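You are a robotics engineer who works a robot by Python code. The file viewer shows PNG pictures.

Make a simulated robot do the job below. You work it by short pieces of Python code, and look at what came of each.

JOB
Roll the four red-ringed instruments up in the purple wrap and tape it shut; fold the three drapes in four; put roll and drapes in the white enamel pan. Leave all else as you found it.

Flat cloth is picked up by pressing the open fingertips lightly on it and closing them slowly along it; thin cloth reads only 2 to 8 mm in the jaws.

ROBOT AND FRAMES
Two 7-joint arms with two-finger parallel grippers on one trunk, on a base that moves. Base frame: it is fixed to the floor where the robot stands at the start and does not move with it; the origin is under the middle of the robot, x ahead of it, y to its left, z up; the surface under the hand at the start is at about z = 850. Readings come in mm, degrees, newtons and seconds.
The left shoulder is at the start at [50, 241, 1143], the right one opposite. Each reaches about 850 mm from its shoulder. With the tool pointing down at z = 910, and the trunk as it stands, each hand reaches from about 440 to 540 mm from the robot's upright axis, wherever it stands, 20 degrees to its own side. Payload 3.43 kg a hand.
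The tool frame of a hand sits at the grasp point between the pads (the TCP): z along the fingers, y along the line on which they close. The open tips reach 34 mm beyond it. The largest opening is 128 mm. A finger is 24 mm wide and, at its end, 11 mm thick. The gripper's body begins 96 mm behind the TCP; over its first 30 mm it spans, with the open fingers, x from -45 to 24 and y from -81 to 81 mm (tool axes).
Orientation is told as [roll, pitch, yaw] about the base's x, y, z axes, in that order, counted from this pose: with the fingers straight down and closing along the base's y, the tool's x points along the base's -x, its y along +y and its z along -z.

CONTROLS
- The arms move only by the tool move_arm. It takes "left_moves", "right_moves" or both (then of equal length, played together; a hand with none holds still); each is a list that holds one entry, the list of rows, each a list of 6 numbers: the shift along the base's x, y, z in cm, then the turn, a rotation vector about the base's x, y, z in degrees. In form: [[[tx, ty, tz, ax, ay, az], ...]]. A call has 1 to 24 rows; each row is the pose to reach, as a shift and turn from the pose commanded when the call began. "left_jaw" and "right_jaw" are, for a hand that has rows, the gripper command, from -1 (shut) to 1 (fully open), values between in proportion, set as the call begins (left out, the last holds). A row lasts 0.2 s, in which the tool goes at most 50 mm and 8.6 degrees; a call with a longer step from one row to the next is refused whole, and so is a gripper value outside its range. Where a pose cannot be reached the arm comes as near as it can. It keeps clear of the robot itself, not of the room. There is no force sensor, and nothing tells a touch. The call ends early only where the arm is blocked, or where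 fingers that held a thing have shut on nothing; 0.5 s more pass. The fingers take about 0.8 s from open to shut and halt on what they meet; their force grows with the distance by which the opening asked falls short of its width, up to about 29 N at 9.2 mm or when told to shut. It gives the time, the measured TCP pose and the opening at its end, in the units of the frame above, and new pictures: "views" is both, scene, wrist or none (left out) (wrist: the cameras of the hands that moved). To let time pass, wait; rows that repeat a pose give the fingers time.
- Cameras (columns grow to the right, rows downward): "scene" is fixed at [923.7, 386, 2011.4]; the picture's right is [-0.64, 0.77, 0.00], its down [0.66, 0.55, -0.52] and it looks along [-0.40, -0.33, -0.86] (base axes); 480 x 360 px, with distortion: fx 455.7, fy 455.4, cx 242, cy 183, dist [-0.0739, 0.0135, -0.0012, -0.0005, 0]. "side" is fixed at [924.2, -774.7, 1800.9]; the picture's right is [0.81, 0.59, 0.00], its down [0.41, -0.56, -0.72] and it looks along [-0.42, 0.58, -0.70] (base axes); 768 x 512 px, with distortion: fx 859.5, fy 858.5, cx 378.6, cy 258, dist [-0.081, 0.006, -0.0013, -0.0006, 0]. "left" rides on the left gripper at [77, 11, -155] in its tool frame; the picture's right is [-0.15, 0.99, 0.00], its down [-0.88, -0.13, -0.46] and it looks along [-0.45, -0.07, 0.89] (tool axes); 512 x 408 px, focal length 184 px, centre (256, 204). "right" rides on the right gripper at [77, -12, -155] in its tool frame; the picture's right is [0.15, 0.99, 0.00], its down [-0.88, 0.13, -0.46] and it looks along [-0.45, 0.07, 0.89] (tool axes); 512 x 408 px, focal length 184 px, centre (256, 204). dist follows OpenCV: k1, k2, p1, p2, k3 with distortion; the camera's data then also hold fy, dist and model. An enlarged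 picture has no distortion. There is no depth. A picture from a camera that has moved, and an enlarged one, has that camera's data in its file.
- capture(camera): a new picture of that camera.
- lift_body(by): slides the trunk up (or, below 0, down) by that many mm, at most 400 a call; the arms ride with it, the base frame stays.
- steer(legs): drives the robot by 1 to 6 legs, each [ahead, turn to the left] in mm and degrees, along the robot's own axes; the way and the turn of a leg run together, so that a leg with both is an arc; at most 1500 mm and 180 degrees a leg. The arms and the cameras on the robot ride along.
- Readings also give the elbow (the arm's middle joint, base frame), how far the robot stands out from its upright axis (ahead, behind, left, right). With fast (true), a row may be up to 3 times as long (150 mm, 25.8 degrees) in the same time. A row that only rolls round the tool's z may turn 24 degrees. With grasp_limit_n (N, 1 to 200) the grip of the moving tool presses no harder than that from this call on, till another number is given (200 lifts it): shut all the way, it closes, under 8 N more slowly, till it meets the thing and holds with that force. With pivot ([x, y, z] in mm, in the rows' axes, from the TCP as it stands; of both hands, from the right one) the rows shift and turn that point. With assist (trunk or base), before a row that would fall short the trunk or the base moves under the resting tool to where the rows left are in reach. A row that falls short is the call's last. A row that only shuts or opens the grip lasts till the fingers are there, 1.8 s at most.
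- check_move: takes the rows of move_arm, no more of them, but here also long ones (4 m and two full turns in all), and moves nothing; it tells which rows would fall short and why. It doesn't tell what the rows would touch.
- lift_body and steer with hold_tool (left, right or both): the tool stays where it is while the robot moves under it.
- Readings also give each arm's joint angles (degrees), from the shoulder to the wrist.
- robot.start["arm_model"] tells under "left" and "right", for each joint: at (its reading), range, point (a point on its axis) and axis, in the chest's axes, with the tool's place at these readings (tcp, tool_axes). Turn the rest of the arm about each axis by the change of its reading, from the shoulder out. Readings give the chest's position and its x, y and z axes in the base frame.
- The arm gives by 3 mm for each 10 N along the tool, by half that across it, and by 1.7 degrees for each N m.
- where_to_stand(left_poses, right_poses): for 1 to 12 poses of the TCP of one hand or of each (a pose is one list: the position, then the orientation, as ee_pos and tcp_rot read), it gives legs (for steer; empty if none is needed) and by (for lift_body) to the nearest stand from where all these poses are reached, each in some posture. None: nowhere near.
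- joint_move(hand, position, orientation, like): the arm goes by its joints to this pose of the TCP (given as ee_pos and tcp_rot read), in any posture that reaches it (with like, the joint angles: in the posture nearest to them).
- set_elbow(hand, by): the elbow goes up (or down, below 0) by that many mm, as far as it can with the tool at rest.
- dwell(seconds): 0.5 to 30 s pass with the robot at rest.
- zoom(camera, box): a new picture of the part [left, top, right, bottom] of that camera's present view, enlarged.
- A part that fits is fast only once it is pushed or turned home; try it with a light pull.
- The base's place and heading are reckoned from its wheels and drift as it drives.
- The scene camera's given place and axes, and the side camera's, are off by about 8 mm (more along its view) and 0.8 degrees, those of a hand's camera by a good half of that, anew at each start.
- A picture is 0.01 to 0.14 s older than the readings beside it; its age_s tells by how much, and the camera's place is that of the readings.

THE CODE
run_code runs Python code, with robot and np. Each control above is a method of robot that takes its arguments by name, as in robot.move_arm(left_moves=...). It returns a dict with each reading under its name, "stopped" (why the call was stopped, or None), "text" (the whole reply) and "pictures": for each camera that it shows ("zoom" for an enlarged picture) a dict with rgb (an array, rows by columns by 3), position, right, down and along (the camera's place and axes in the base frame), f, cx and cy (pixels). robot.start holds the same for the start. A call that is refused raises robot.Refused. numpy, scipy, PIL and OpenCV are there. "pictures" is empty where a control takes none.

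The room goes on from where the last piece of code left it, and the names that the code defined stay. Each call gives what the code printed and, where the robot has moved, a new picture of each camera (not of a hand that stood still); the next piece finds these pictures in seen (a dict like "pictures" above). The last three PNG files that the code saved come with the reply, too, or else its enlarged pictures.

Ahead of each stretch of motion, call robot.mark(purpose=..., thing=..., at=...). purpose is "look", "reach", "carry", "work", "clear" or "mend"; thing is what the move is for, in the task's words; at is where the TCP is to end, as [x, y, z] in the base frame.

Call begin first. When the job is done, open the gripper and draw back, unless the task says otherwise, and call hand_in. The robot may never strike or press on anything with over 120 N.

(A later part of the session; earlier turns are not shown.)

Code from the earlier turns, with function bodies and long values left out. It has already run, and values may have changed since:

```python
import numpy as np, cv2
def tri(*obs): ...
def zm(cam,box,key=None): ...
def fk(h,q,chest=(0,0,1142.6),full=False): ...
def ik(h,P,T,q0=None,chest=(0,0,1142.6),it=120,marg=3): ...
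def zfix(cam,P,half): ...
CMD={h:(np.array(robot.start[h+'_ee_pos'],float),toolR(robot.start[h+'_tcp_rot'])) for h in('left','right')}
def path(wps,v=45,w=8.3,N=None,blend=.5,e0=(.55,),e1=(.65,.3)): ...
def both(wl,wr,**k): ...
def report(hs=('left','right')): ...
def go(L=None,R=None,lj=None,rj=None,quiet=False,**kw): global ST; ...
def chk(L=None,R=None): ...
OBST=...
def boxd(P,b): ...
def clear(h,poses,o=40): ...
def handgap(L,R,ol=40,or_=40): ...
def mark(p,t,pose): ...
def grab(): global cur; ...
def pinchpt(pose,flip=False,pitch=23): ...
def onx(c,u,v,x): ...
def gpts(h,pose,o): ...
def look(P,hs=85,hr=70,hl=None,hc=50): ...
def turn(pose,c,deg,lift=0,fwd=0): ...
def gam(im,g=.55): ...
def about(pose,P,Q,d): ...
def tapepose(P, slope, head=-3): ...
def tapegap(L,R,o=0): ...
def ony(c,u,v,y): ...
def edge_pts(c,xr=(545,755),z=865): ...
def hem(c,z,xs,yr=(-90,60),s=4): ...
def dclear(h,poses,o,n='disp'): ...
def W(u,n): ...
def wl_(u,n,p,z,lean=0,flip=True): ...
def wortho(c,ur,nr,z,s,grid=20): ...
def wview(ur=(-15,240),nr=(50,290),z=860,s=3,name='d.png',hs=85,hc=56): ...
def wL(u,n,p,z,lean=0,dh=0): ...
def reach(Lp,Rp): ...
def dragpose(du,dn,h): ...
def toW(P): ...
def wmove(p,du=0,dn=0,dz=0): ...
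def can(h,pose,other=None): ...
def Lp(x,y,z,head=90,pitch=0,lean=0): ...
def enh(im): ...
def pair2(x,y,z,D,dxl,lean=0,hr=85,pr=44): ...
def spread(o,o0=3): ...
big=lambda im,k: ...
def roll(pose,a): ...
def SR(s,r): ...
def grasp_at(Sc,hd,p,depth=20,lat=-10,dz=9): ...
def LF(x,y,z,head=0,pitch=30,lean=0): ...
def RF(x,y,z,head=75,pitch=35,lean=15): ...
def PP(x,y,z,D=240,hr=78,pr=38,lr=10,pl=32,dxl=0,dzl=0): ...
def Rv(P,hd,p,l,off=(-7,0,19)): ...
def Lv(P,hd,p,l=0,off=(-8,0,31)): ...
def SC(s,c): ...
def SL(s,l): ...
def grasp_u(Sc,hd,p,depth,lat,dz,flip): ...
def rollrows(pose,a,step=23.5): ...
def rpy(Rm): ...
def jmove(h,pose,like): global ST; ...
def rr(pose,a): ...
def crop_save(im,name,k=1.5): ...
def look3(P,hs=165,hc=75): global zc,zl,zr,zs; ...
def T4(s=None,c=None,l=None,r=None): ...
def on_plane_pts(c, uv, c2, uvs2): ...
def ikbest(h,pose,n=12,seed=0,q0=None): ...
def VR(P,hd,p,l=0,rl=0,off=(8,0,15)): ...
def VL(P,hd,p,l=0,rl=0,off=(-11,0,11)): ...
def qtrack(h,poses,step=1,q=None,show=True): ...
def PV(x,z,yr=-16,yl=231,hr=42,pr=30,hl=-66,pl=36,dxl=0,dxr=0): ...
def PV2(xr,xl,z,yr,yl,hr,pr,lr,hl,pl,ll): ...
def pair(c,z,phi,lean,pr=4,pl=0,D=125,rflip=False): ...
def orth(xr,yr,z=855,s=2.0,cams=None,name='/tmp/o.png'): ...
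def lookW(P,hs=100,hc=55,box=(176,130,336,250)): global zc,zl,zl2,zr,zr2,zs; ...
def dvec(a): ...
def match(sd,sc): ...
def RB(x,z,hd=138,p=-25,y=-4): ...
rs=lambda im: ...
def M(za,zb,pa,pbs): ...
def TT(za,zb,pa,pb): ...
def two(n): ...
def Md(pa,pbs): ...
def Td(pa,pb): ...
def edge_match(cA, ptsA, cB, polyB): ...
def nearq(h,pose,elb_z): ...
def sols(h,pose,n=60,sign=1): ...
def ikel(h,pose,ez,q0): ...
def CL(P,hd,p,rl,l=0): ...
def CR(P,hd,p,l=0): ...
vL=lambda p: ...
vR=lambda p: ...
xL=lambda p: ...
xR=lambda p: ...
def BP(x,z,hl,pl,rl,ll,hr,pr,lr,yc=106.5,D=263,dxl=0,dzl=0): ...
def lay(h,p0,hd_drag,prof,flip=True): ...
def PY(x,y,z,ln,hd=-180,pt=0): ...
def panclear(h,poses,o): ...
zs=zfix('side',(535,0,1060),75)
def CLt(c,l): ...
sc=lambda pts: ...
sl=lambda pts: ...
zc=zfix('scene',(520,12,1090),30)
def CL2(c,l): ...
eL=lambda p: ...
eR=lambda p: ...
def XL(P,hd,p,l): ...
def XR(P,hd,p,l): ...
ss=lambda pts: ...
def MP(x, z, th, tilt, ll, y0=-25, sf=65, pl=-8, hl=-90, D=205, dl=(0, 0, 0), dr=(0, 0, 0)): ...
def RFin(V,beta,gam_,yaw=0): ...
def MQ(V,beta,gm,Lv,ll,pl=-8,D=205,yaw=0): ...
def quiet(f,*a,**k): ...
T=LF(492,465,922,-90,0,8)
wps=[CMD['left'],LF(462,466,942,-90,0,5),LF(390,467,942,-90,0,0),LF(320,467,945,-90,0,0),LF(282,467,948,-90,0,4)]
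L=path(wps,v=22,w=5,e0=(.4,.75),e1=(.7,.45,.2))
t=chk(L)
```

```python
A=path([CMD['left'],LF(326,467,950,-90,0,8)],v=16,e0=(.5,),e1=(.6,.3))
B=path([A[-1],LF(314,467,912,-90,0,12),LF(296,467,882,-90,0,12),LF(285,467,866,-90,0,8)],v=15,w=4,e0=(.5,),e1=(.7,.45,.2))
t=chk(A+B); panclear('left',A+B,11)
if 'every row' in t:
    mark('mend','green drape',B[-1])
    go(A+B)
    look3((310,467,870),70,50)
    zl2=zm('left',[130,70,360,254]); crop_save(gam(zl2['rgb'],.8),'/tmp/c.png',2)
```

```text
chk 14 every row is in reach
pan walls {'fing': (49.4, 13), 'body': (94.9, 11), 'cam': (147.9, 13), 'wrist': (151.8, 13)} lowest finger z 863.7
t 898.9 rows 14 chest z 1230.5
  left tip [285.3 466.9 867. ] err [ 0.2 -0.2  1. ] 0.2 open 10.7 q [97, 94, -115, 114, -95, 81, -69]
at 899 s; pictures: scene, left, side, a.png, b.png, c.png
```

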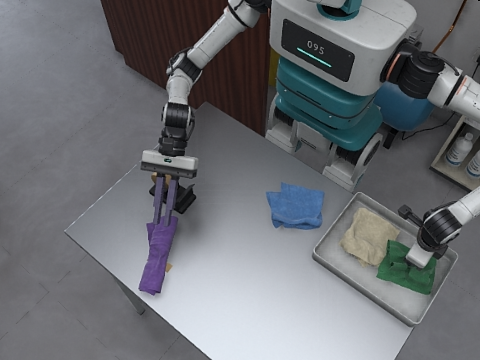

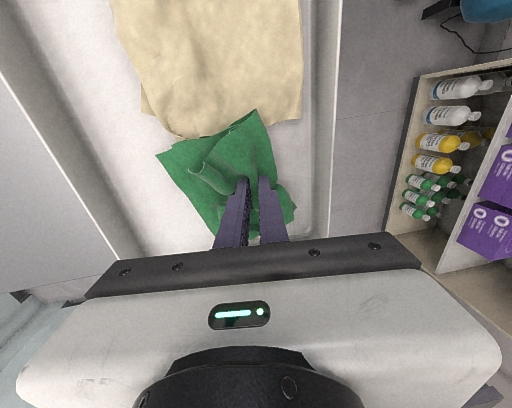

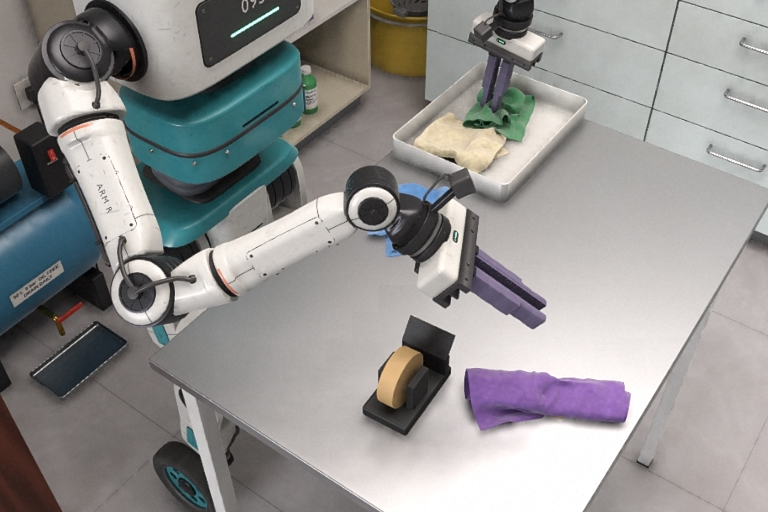

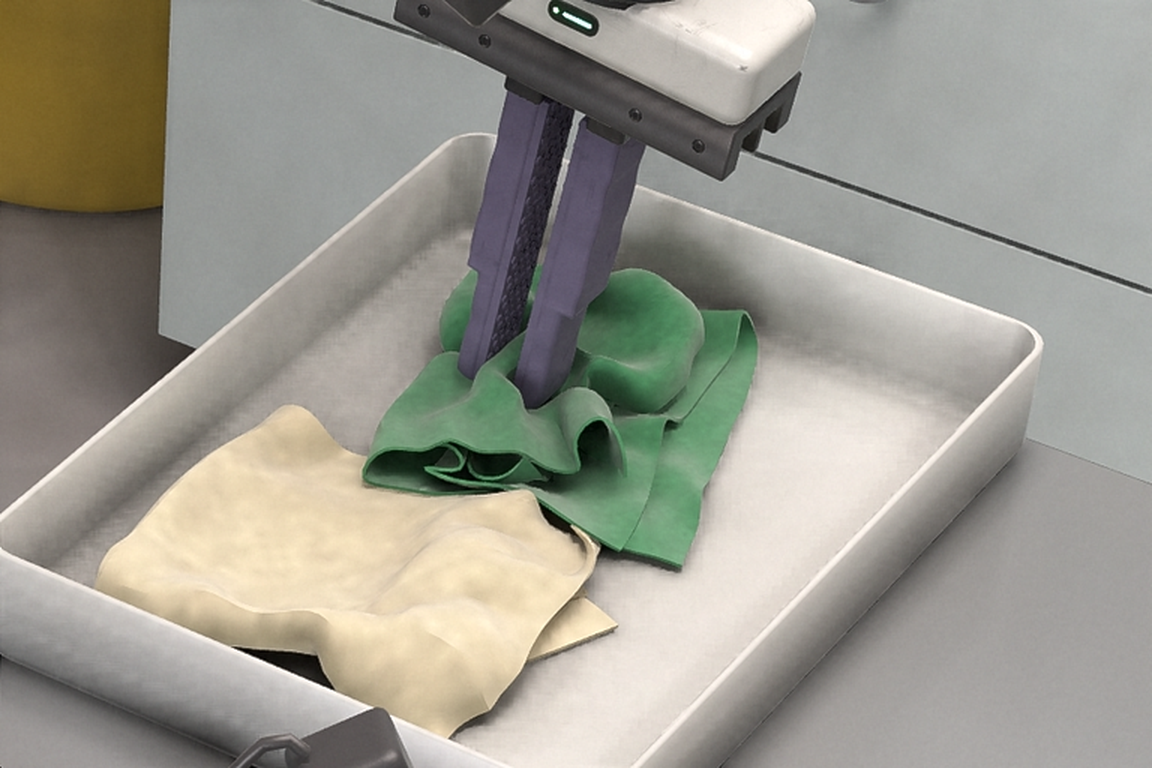

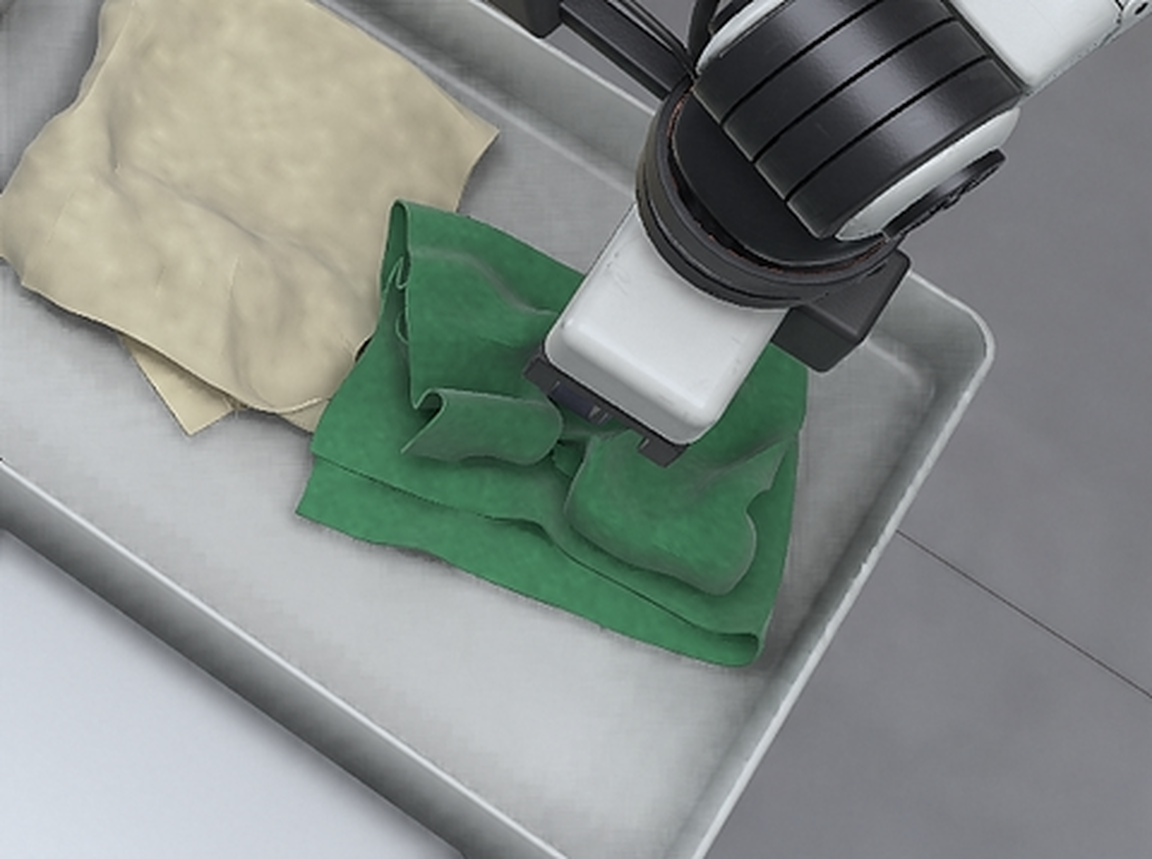

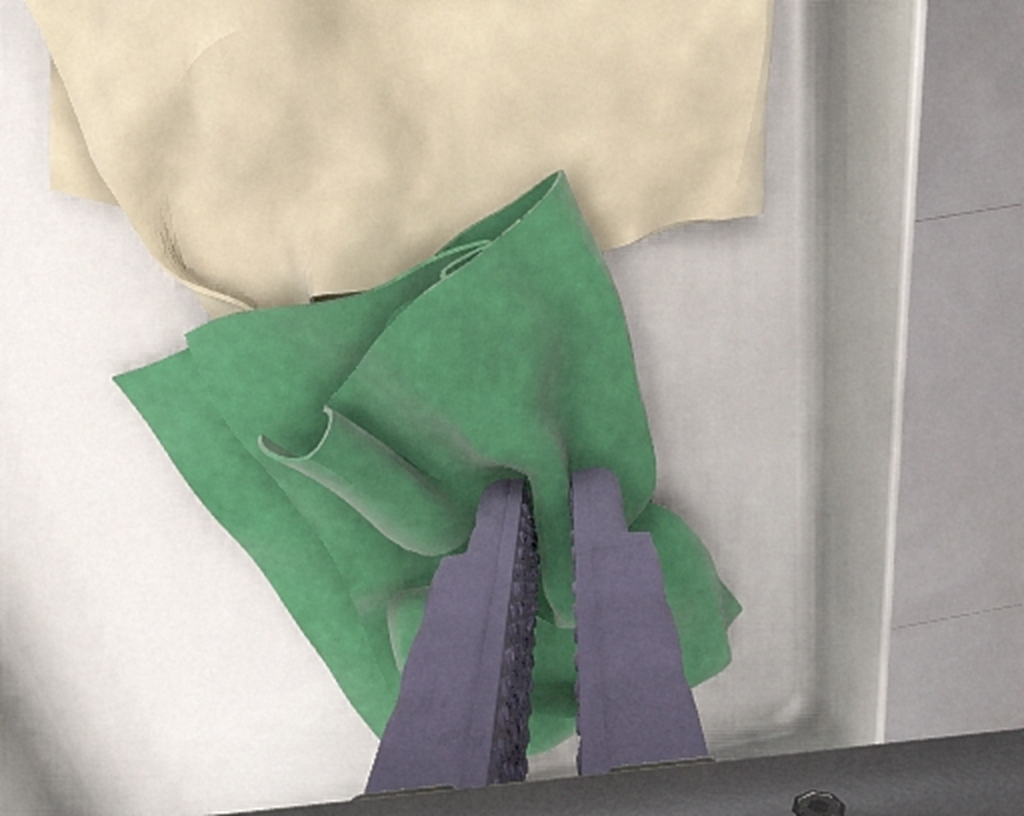

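```python
L=path([CMD['left'],LF(284,467,915,-90,0,4),LF(290,467,960,-90,0,0),LF(305,467,985,-90,0,0)],v=20,w=4,e0=(.5,),e1=(.7,.45,.2))
t=chk(L)
if 'every row' in t:
    mark('mend','green drape',L[-1])
    go(L); robot.dwell(seconds=.5)
    look3((320,467,915),75,55)
    zl2=zm('left',[130,70,360,254]); crop_save(gam(zl2['rgb'],.8),'/tmp/c.png',2)
```

```text
chk 9 every row is in reach
t 901.1 rows 9 chest z 1229.5
  left tip [305.1 466.8 985. ] err [ 0.1 -0.1  0. ] 0.1 open 10.7 q [108, 100, -101, 120, -89, 98, -70]
at 902 s; pictures: scene, left, side, a.png, b.png, c.png
```

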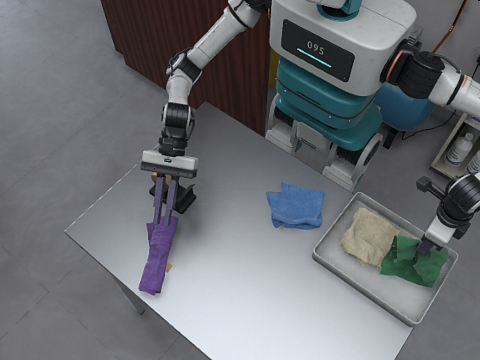

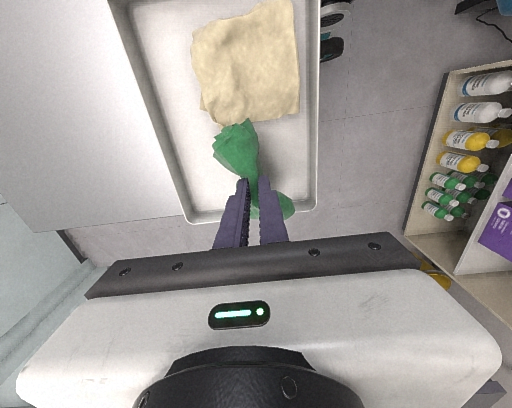

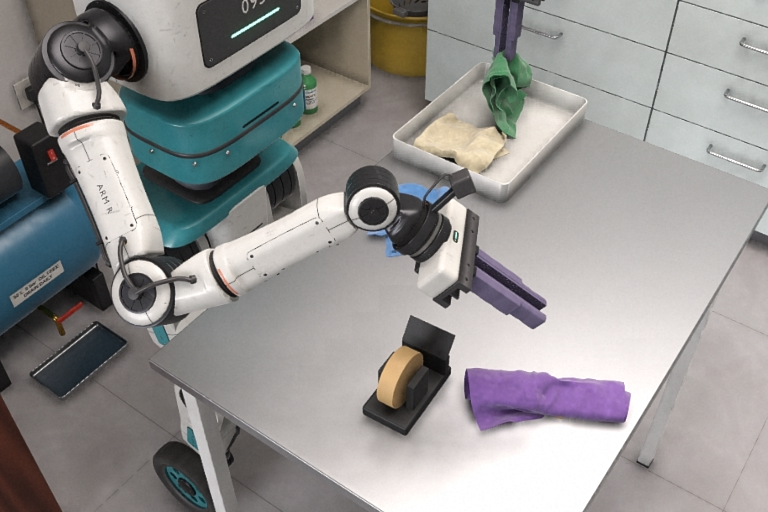

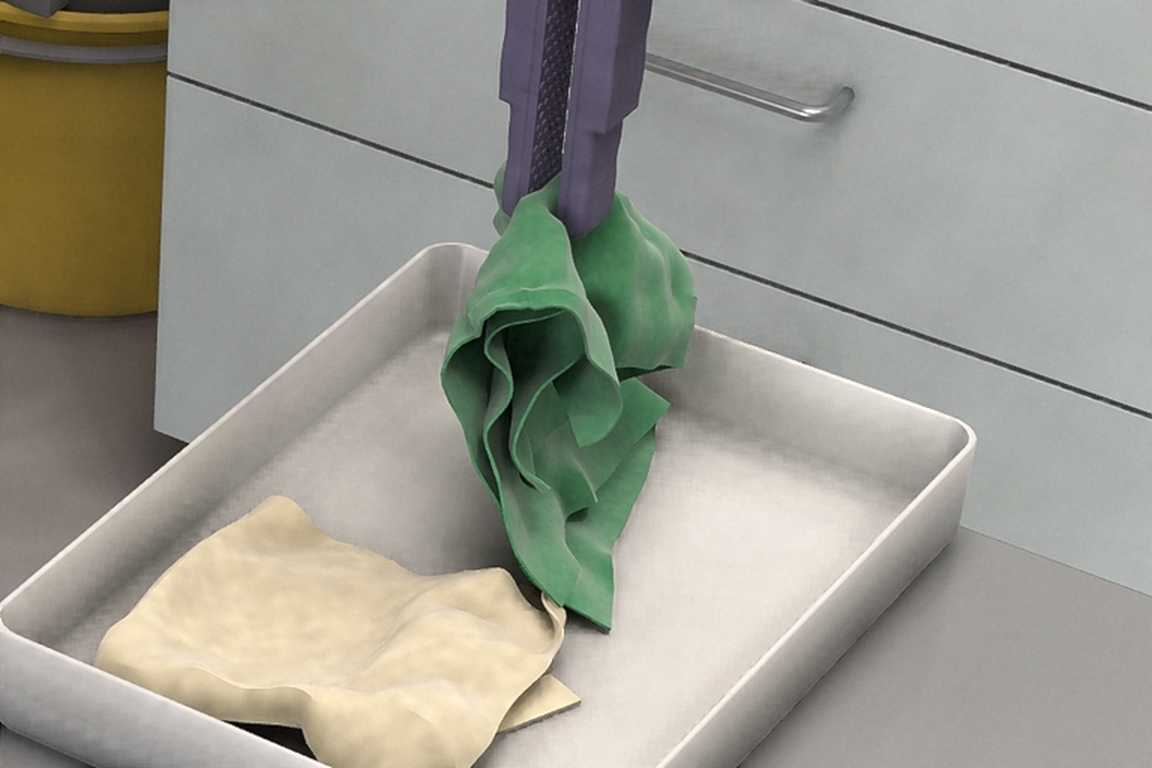

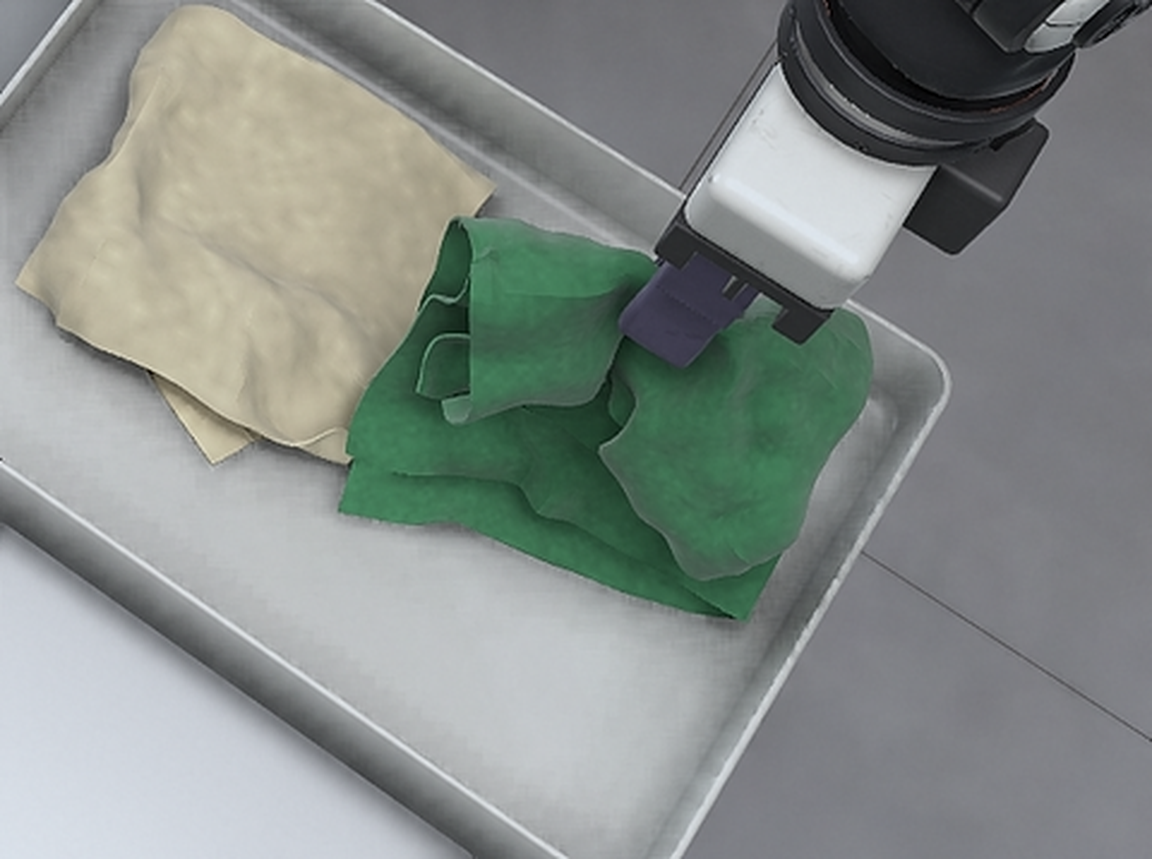

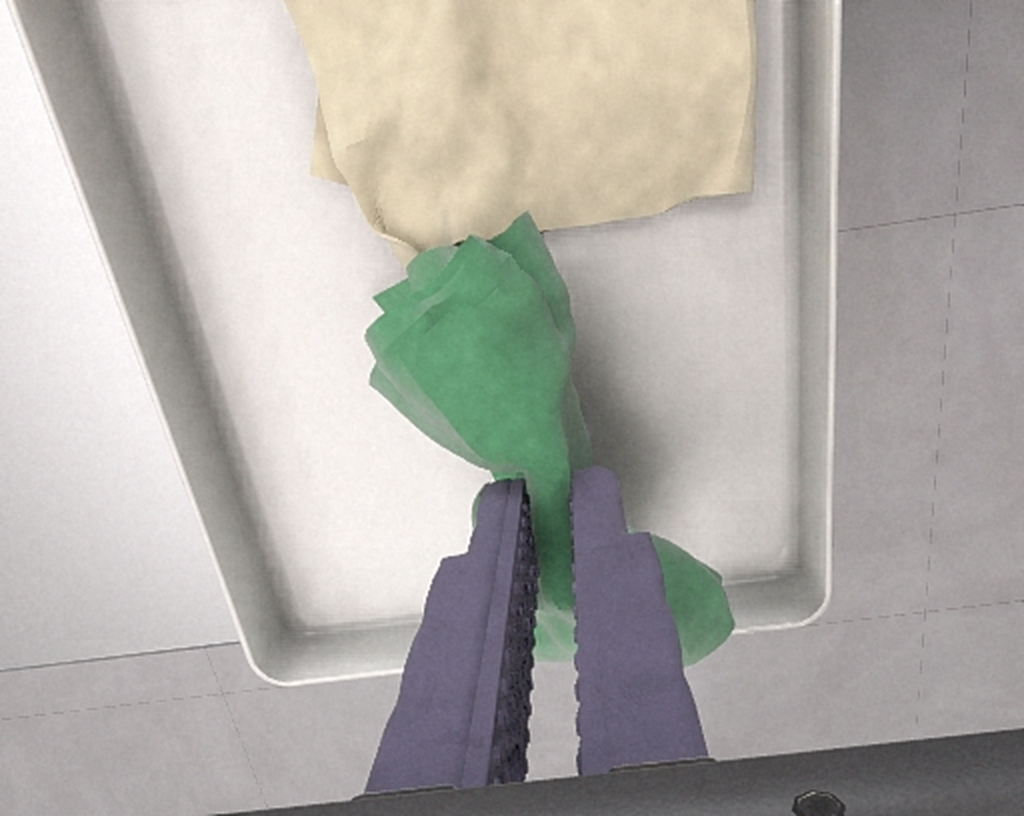

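```python
rng=np.random.default_rng(0)
RL=np.array(robot.start['arm_model']['left']['range']); print(RL.tolist())
def allik(h,pose,n=40):
    Rg=np.array(robot.start['arm_model'][h]['range']); out=[]
    for i in range(n):
        q0=Rg[:,0]+(Rg[:,1]-Rg[:,0])*(.1+.8*rng.random(7)); q,e,a=ik(h,pose[0],pose[1],q0)
        if e<1 and a<.5: out.append((float(np.min(np.minimum(q-Rg[:,0],Rg[:,1]-q))),q,fk(h,q,full=True)[2][3]))
    out.sort(key=lambda t:-t[0]); return out
for nm,P in (('+x lo',LF(338,520,912,0,88)),('+x hi',LF(338,420,990,0,88)),('+x lo2',LF(338,440,912,0,88)),('+x hi2',LF(338,570,990,0,88)),('-y lo',LF(255,430,912,-90,88)),('-y hi',LF(400,430,990,-90,88)),('-y lo70',LF(255,410,890,-90,68)),('+y lo',LF(255,535,890,90,66)),('+y hi',LF(400,535,990,90,75))):
    o=allik('left',P,25); print(nm,len(o),[(round(m),np.round(q).astype(int).tolist(),el.round().tolist()) for m,q,el in o[:2]],can('left',P))
```

```text
[[-66.0, 170.0], [-23.0, 147.0], [-147.0, 147.0], [2.0, 144.0], [-164.0, 164.0], [-115.0, 115.0], [-172.0, 172.0]]
+x lo 17 [(25, [-41, 11, 47, 102, -45, 43, -104], [-139.0, 314.0, 994.0]), (24, [-42, 11, 47, 102, -44, 43, -104], [-140.0, 316.0, 995.0])] joint 2, 3 at its end (1 is at the shoulder); short by 5.0 mm and 5.0 
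+x hi 14 [(13, [155, 77, 116, 131, -84, -91, -29], [80.0, 547.0, 1272.0]), (13, [51, 106, -130, 131, 88, 73, 150], [-11.0, 544.0, 1262.0])] joint 2, 3, 7 at its end (1 is at the shoulder); short by 4.0 mm and 6
+x lo2 18 [(30, [-15, 88, -72, 114, -88, -85, -25], [49.0, 551.0, 1200.0]), (18, [-27, 88, -59, 114, 92, 84, 154], [47.0, 550.0, 1200.0])] joint 2, 3 at its end (1 is at the shoulder); short by 16.0 mm and 16.
+x hi2 24 [(32, [7, 107, -92, 105, -91, -83, 1], [41.0, 544.0, 1298.0]), (30, [-2, 107, -86, 105, -89, -85, 1], [53.0, 544.0, 1299.0])] ok
-y lo 0 [] joint 6 at its end (1 is at the shoulder); short by 5.0 mm and 4.0 deg
-y hi 0 [] joint 6 at its end (1 is at the shoulder); short by 12.0 mm and 10.0 d
-y lo70 15 [(24, [55, 87, -105, 70, -13, 91, -142], [75.0, 550.0, 1205.0]), (24, [26, 87, -74, 70, -15, 91, -141], [70.0, 550.0, 1201.0])] ok
+y lo 13 [(18, [-20, 3, 8, 126, 120, 92, 73], [-36.0, 261.0, 931.0]), (18, [-20, 2, 9, 126, -60, -91, -108], [-36.0, 254.0, 931.0])] joint 4 at its end (1 is at the shoulder); short by 85.0 mm and 117.0 
+y hi 11 [(23, [11, 0, 6, 108, -75, -91, -120], [131.0, 242.0, 929.0]), (22, [11, 1, 5, 108, 106, 93, 60], [130.0, 251.0, 929.0])] joint 4 at its end (1 is at the shoulder); short by 60.0 mm and 106.0
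at 902 s; pictures: scene, side
```

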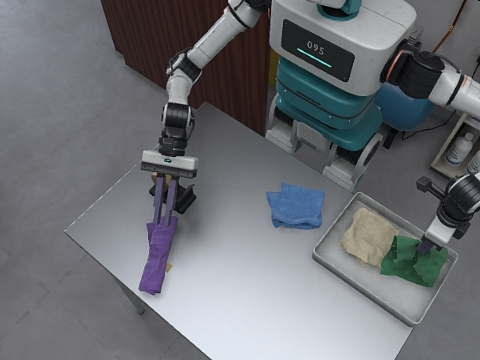

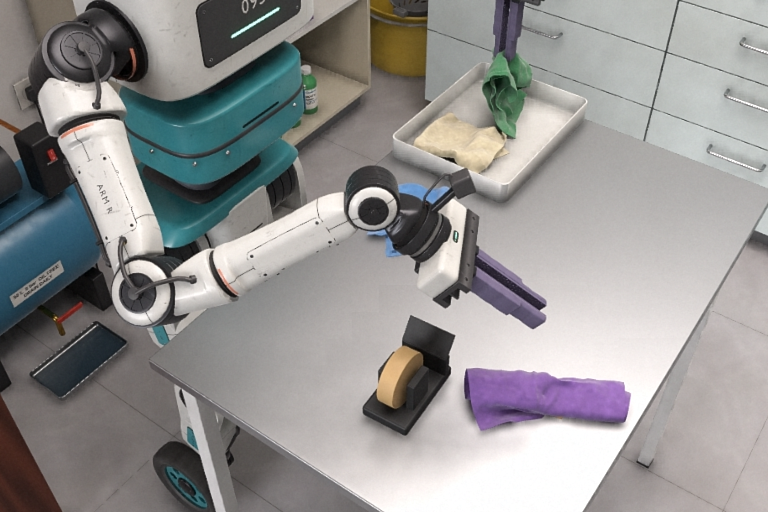

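```python
OBST.pop('beige',None); OBST.pop('green',None)
EL=LF(560,160,1195,78,0,0)
wl=[CMD['left'],LF(335,455,1045,-80,0,0),LF(420,370,1120,-30,0,0),LF(510,240,1175,35,0,0),EL]
ER=RF(535,-5,1060,76,76,0)
wr=[CMD['right'],RF(610,-45,1045,50,64,0),ER]
L,R=both(wl,wr,v=34,w=8,e0=(.4,.75),e1=(.7,.45,.2))
t=chk(L,R); qtrack('left',L,6); qtrack('right',R,8); handgap(L,R,11,55); clear('right',R,55)
if 'every row' in t:
    mark('mend','green drape',EL)
    go(L,R,rj=58); robot.dwell(seconds=.8)
    look3((555,150,1110),110,60)
    zr2=zm('right',[166,40,346,200]); crop_save(gam(zr2['rgb'],.7),'/tmp/c.png',2)
```

```text
chk 25 every row is in reach
   [109, 98, -100, 119, -88, 99, -67] 0.0 0.0 [27.0, 551.0, 1217.0]
   [115, 75, -94, 106, -78, 108, -15] 0.0 0.0 [140.0, 536.0, 1270.0]
   [118, 54, -95, 91, -73, 107, 38] 0.0 0.0 [228.0, 479.0, 1320.0]
   [119, 32, -98, 71, -69, 106, 84] 0.0 0.0 [289.0, 391.0, 1360.0]
   [119, 16, -100, 51, -67, 106, 113] 0.0 0.0 [316.0, 310.0, 1374.0]
   [119, 16, -100, 51, -67, 106, 113] 0.0 0.0 [316.0, 310.0, 1374.0]
   [46, 23, -39, 97, -146, 67, 16] 0.0 0.0 [270.0, -352.0, 1040.0]
   [42, 31, -36, 103, -126, 56, -2] 0.0 0.0 [244.0, -391.0, 1038.0]
   [39, 34, -33, 102, -99, 51, -29] 0.0 0.0 [227.0, -406.0, 1034.0]
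   [36, 31, -29, 97, -81, 57, -50] 0.0 0.0 [224.0, -393.0, 1021.0]
   [36, 31, -29, 97, -81, 57, -50] 0.0 0.0 [224.0, -393.0, 1021.0]
handgap (np.float64(194.7), 24, 'fing', 'fing')
right clear {}
t 908.2 rows 25 chest z 1230.4
  left tip [ 559.5  160.  1195.1] err [-0.5  0.1  0.1] 0.2 open 3.3 q [120, 17, -101, 52, -66, 106, 113]
  right tip [ 534.5   -4.6 1061.2] err [-0.6  0.4  1.3] 0.3 open 58.1 q [36, 31, -29, 97, -81, 57, -50]
at 909 s; pictures: scene, right, left, side, a.png, b.png, c.png
```

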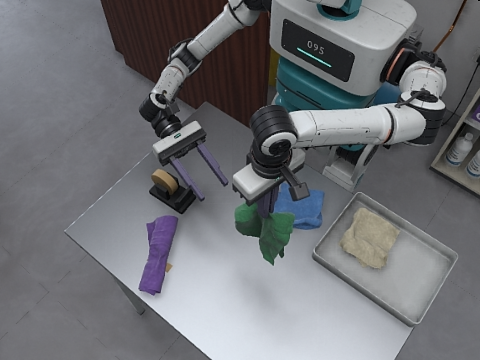

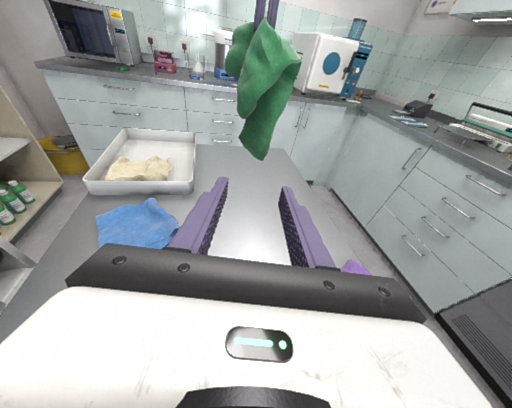

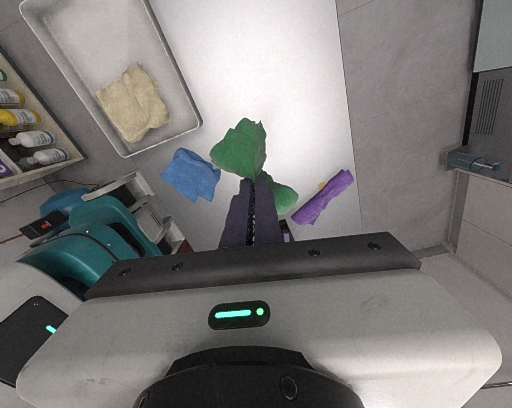

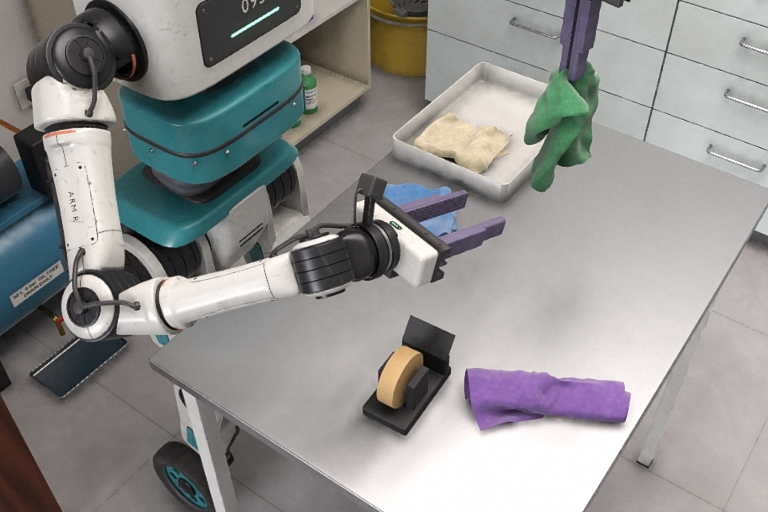

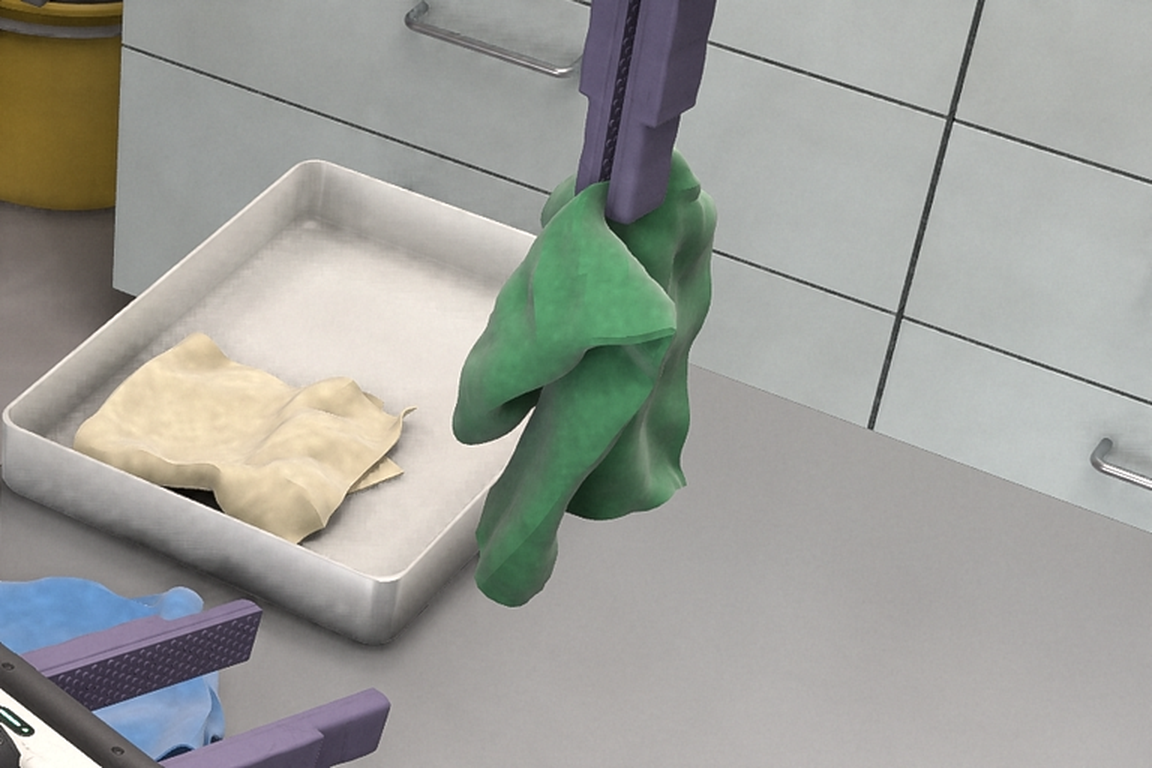

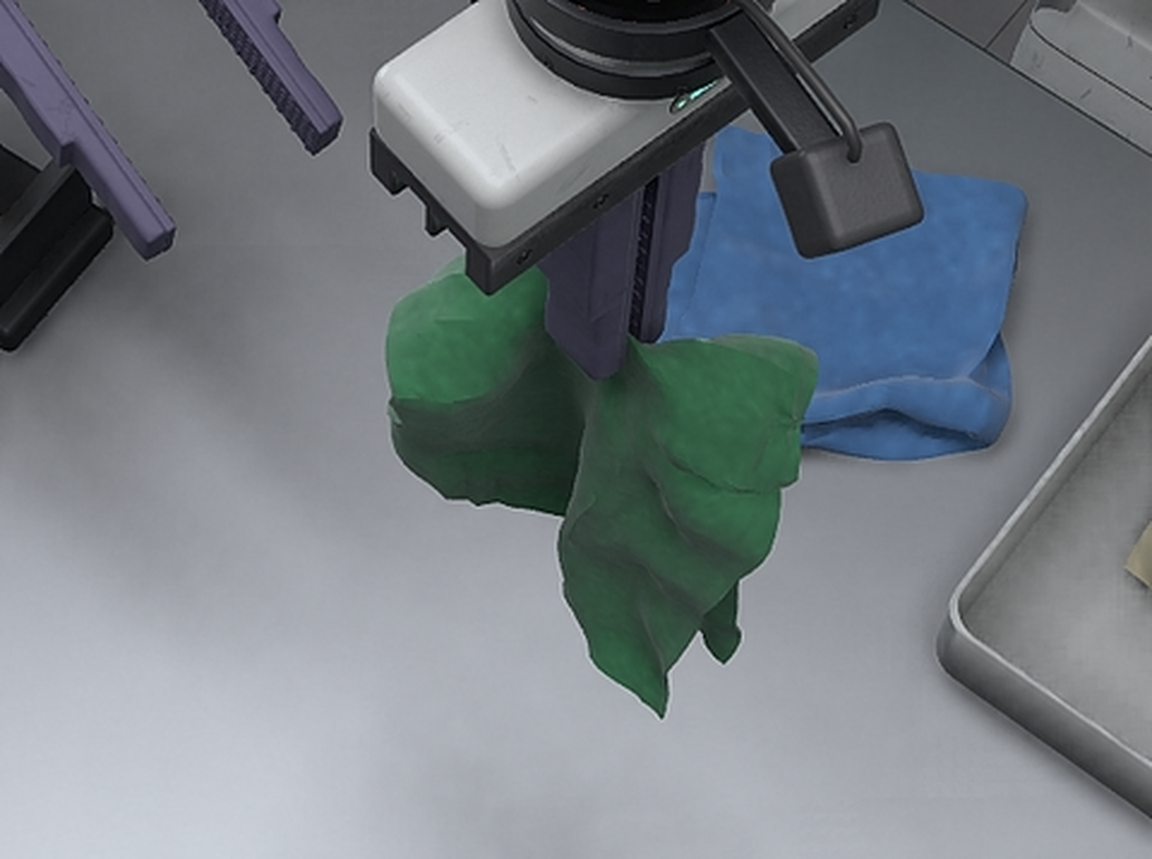

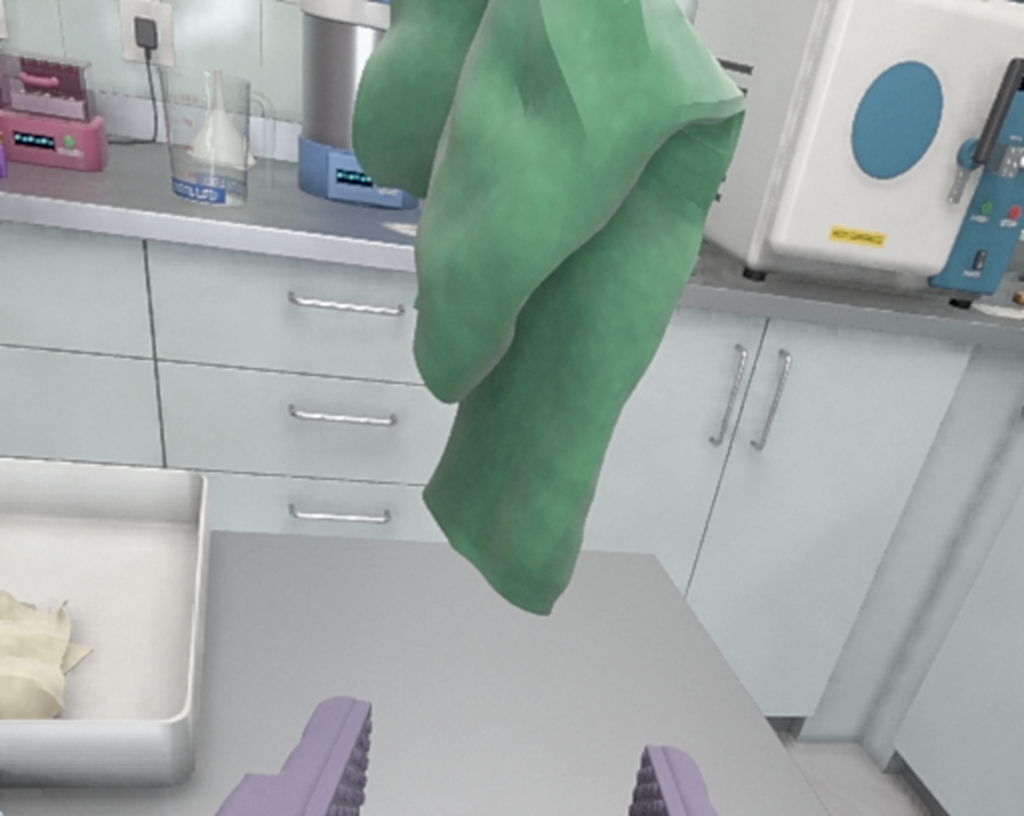

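```python
lookW((560,130,1100),hs=130,hc=70,box=(128,60,384,264)); report()
```

```text
left tip [ 559.5  160.  1195.1] err [-0.5  0.1  0.1] 0.2 open 3.3 q [120, 17, -101, 52, -66, 106, 113]
  right tip [ 534.5   -4.6 1061.2] err [-0.6  0.4  1.3] 0.3 open 58.1 q [36, 31, -29, 97, -81, 57, -50]
at 909 s; pictures: a.png, b.png, c.png
```

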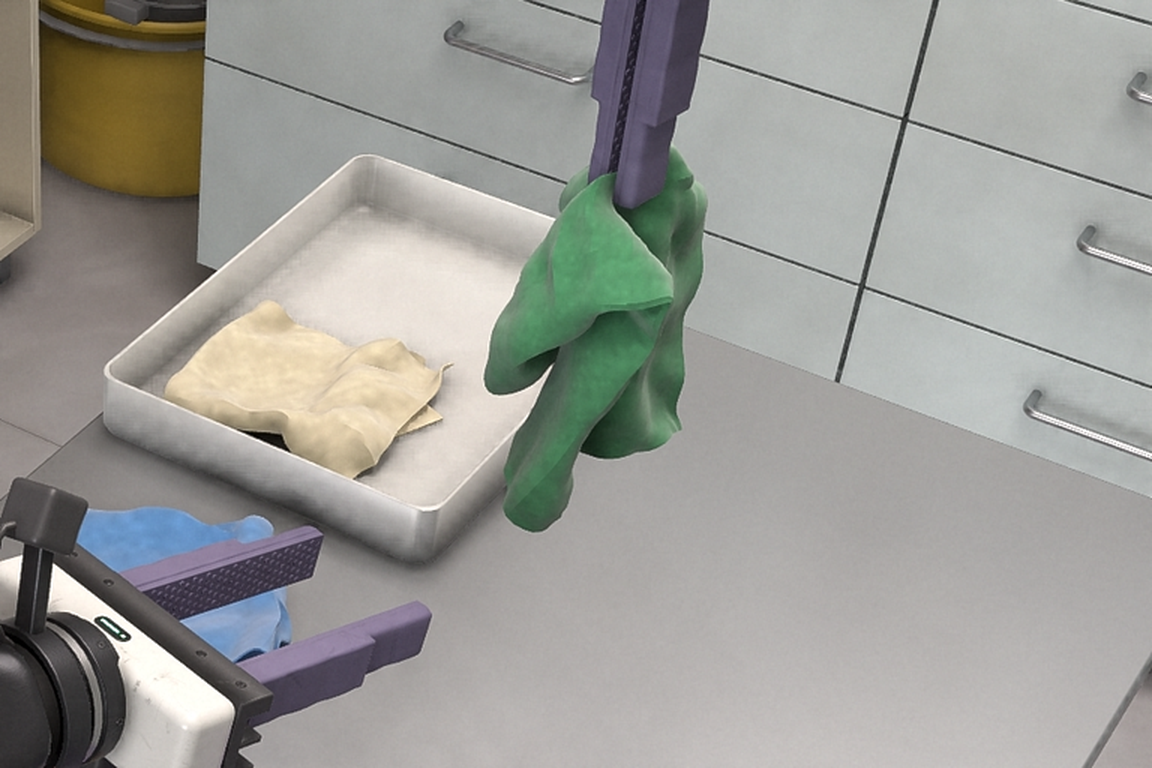

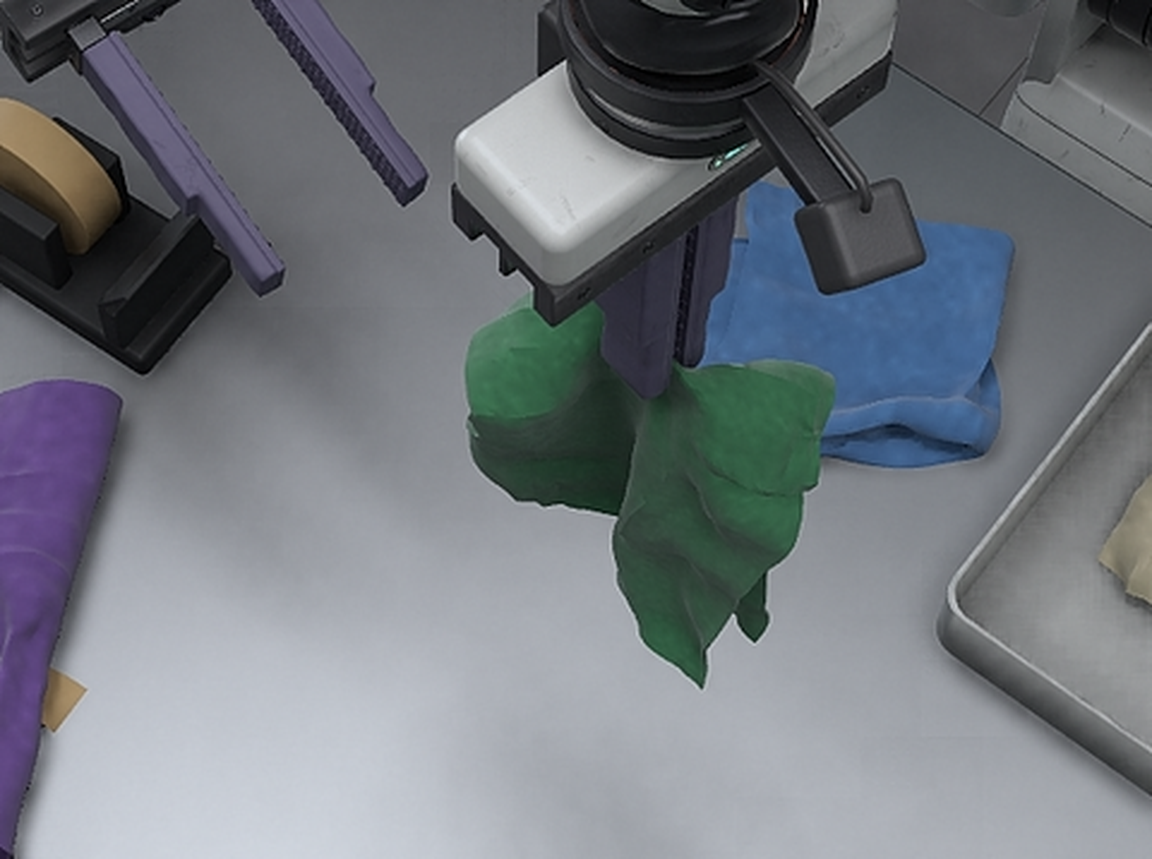

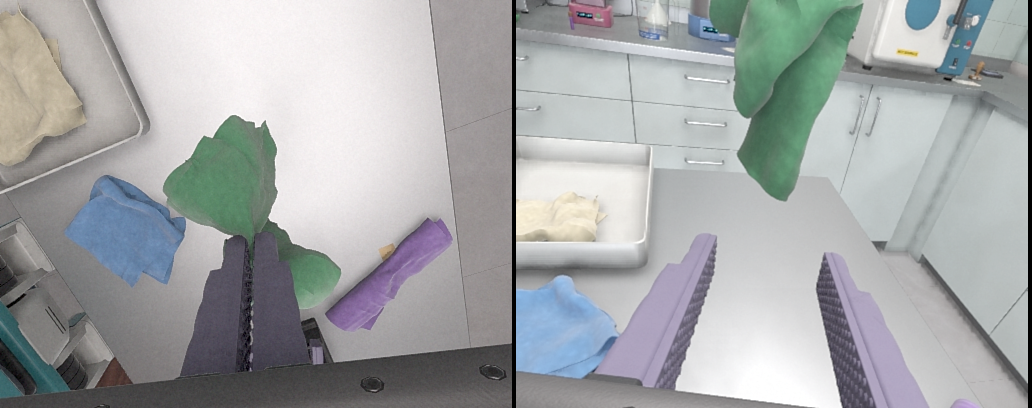

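```python
print(tri((zs,535/1.5,529/1.5),(zr2,266,198)))
print(tri((zs,505/1.5,490/1.5),(zr2,222,153)))
print(tri((zs,680/1.5,430/1.5),(zc,702/2.4,688/2.4)))
print(tri((zs,672/1.5,300/1.5),(zc,470/2.4,425/2.4)))
zs2=zfix('side',(560,150,1115),70); zr3=zm('right',[190,10,350,190]); zl3=zm('left',[190,100,310,220])
crop_save(gam(zs2['rgb'],.7),'/tmp/a.png',1.6); crop_save(gam(zr3['rgb'],.7),'/tmp/b.png',2); crop_save(gam(zl3['rgb'],.7),'/tmp/c.png',2)
print(zs2['rgb'].shape,zr3['rgb'].shape,zl3['rgb'].shape)
```

```text
(array([ 567.9,   97.7, 1041.9]), array([0.3, 0.3]))
(array([ 539.3,  110.3, 1060.2]), array([13.2, 13.2]))
(array([ 588.8,  212.7, 1038.4]), array([0., 0.]))
(array([ 606.4,  120.5, 1173.2]), array([2.2, 2.2]))
(512, 768, 3) (408, 512, 3) (408, 512, 3)
at 909 s; pictures: a.png, b.png, c.png
```

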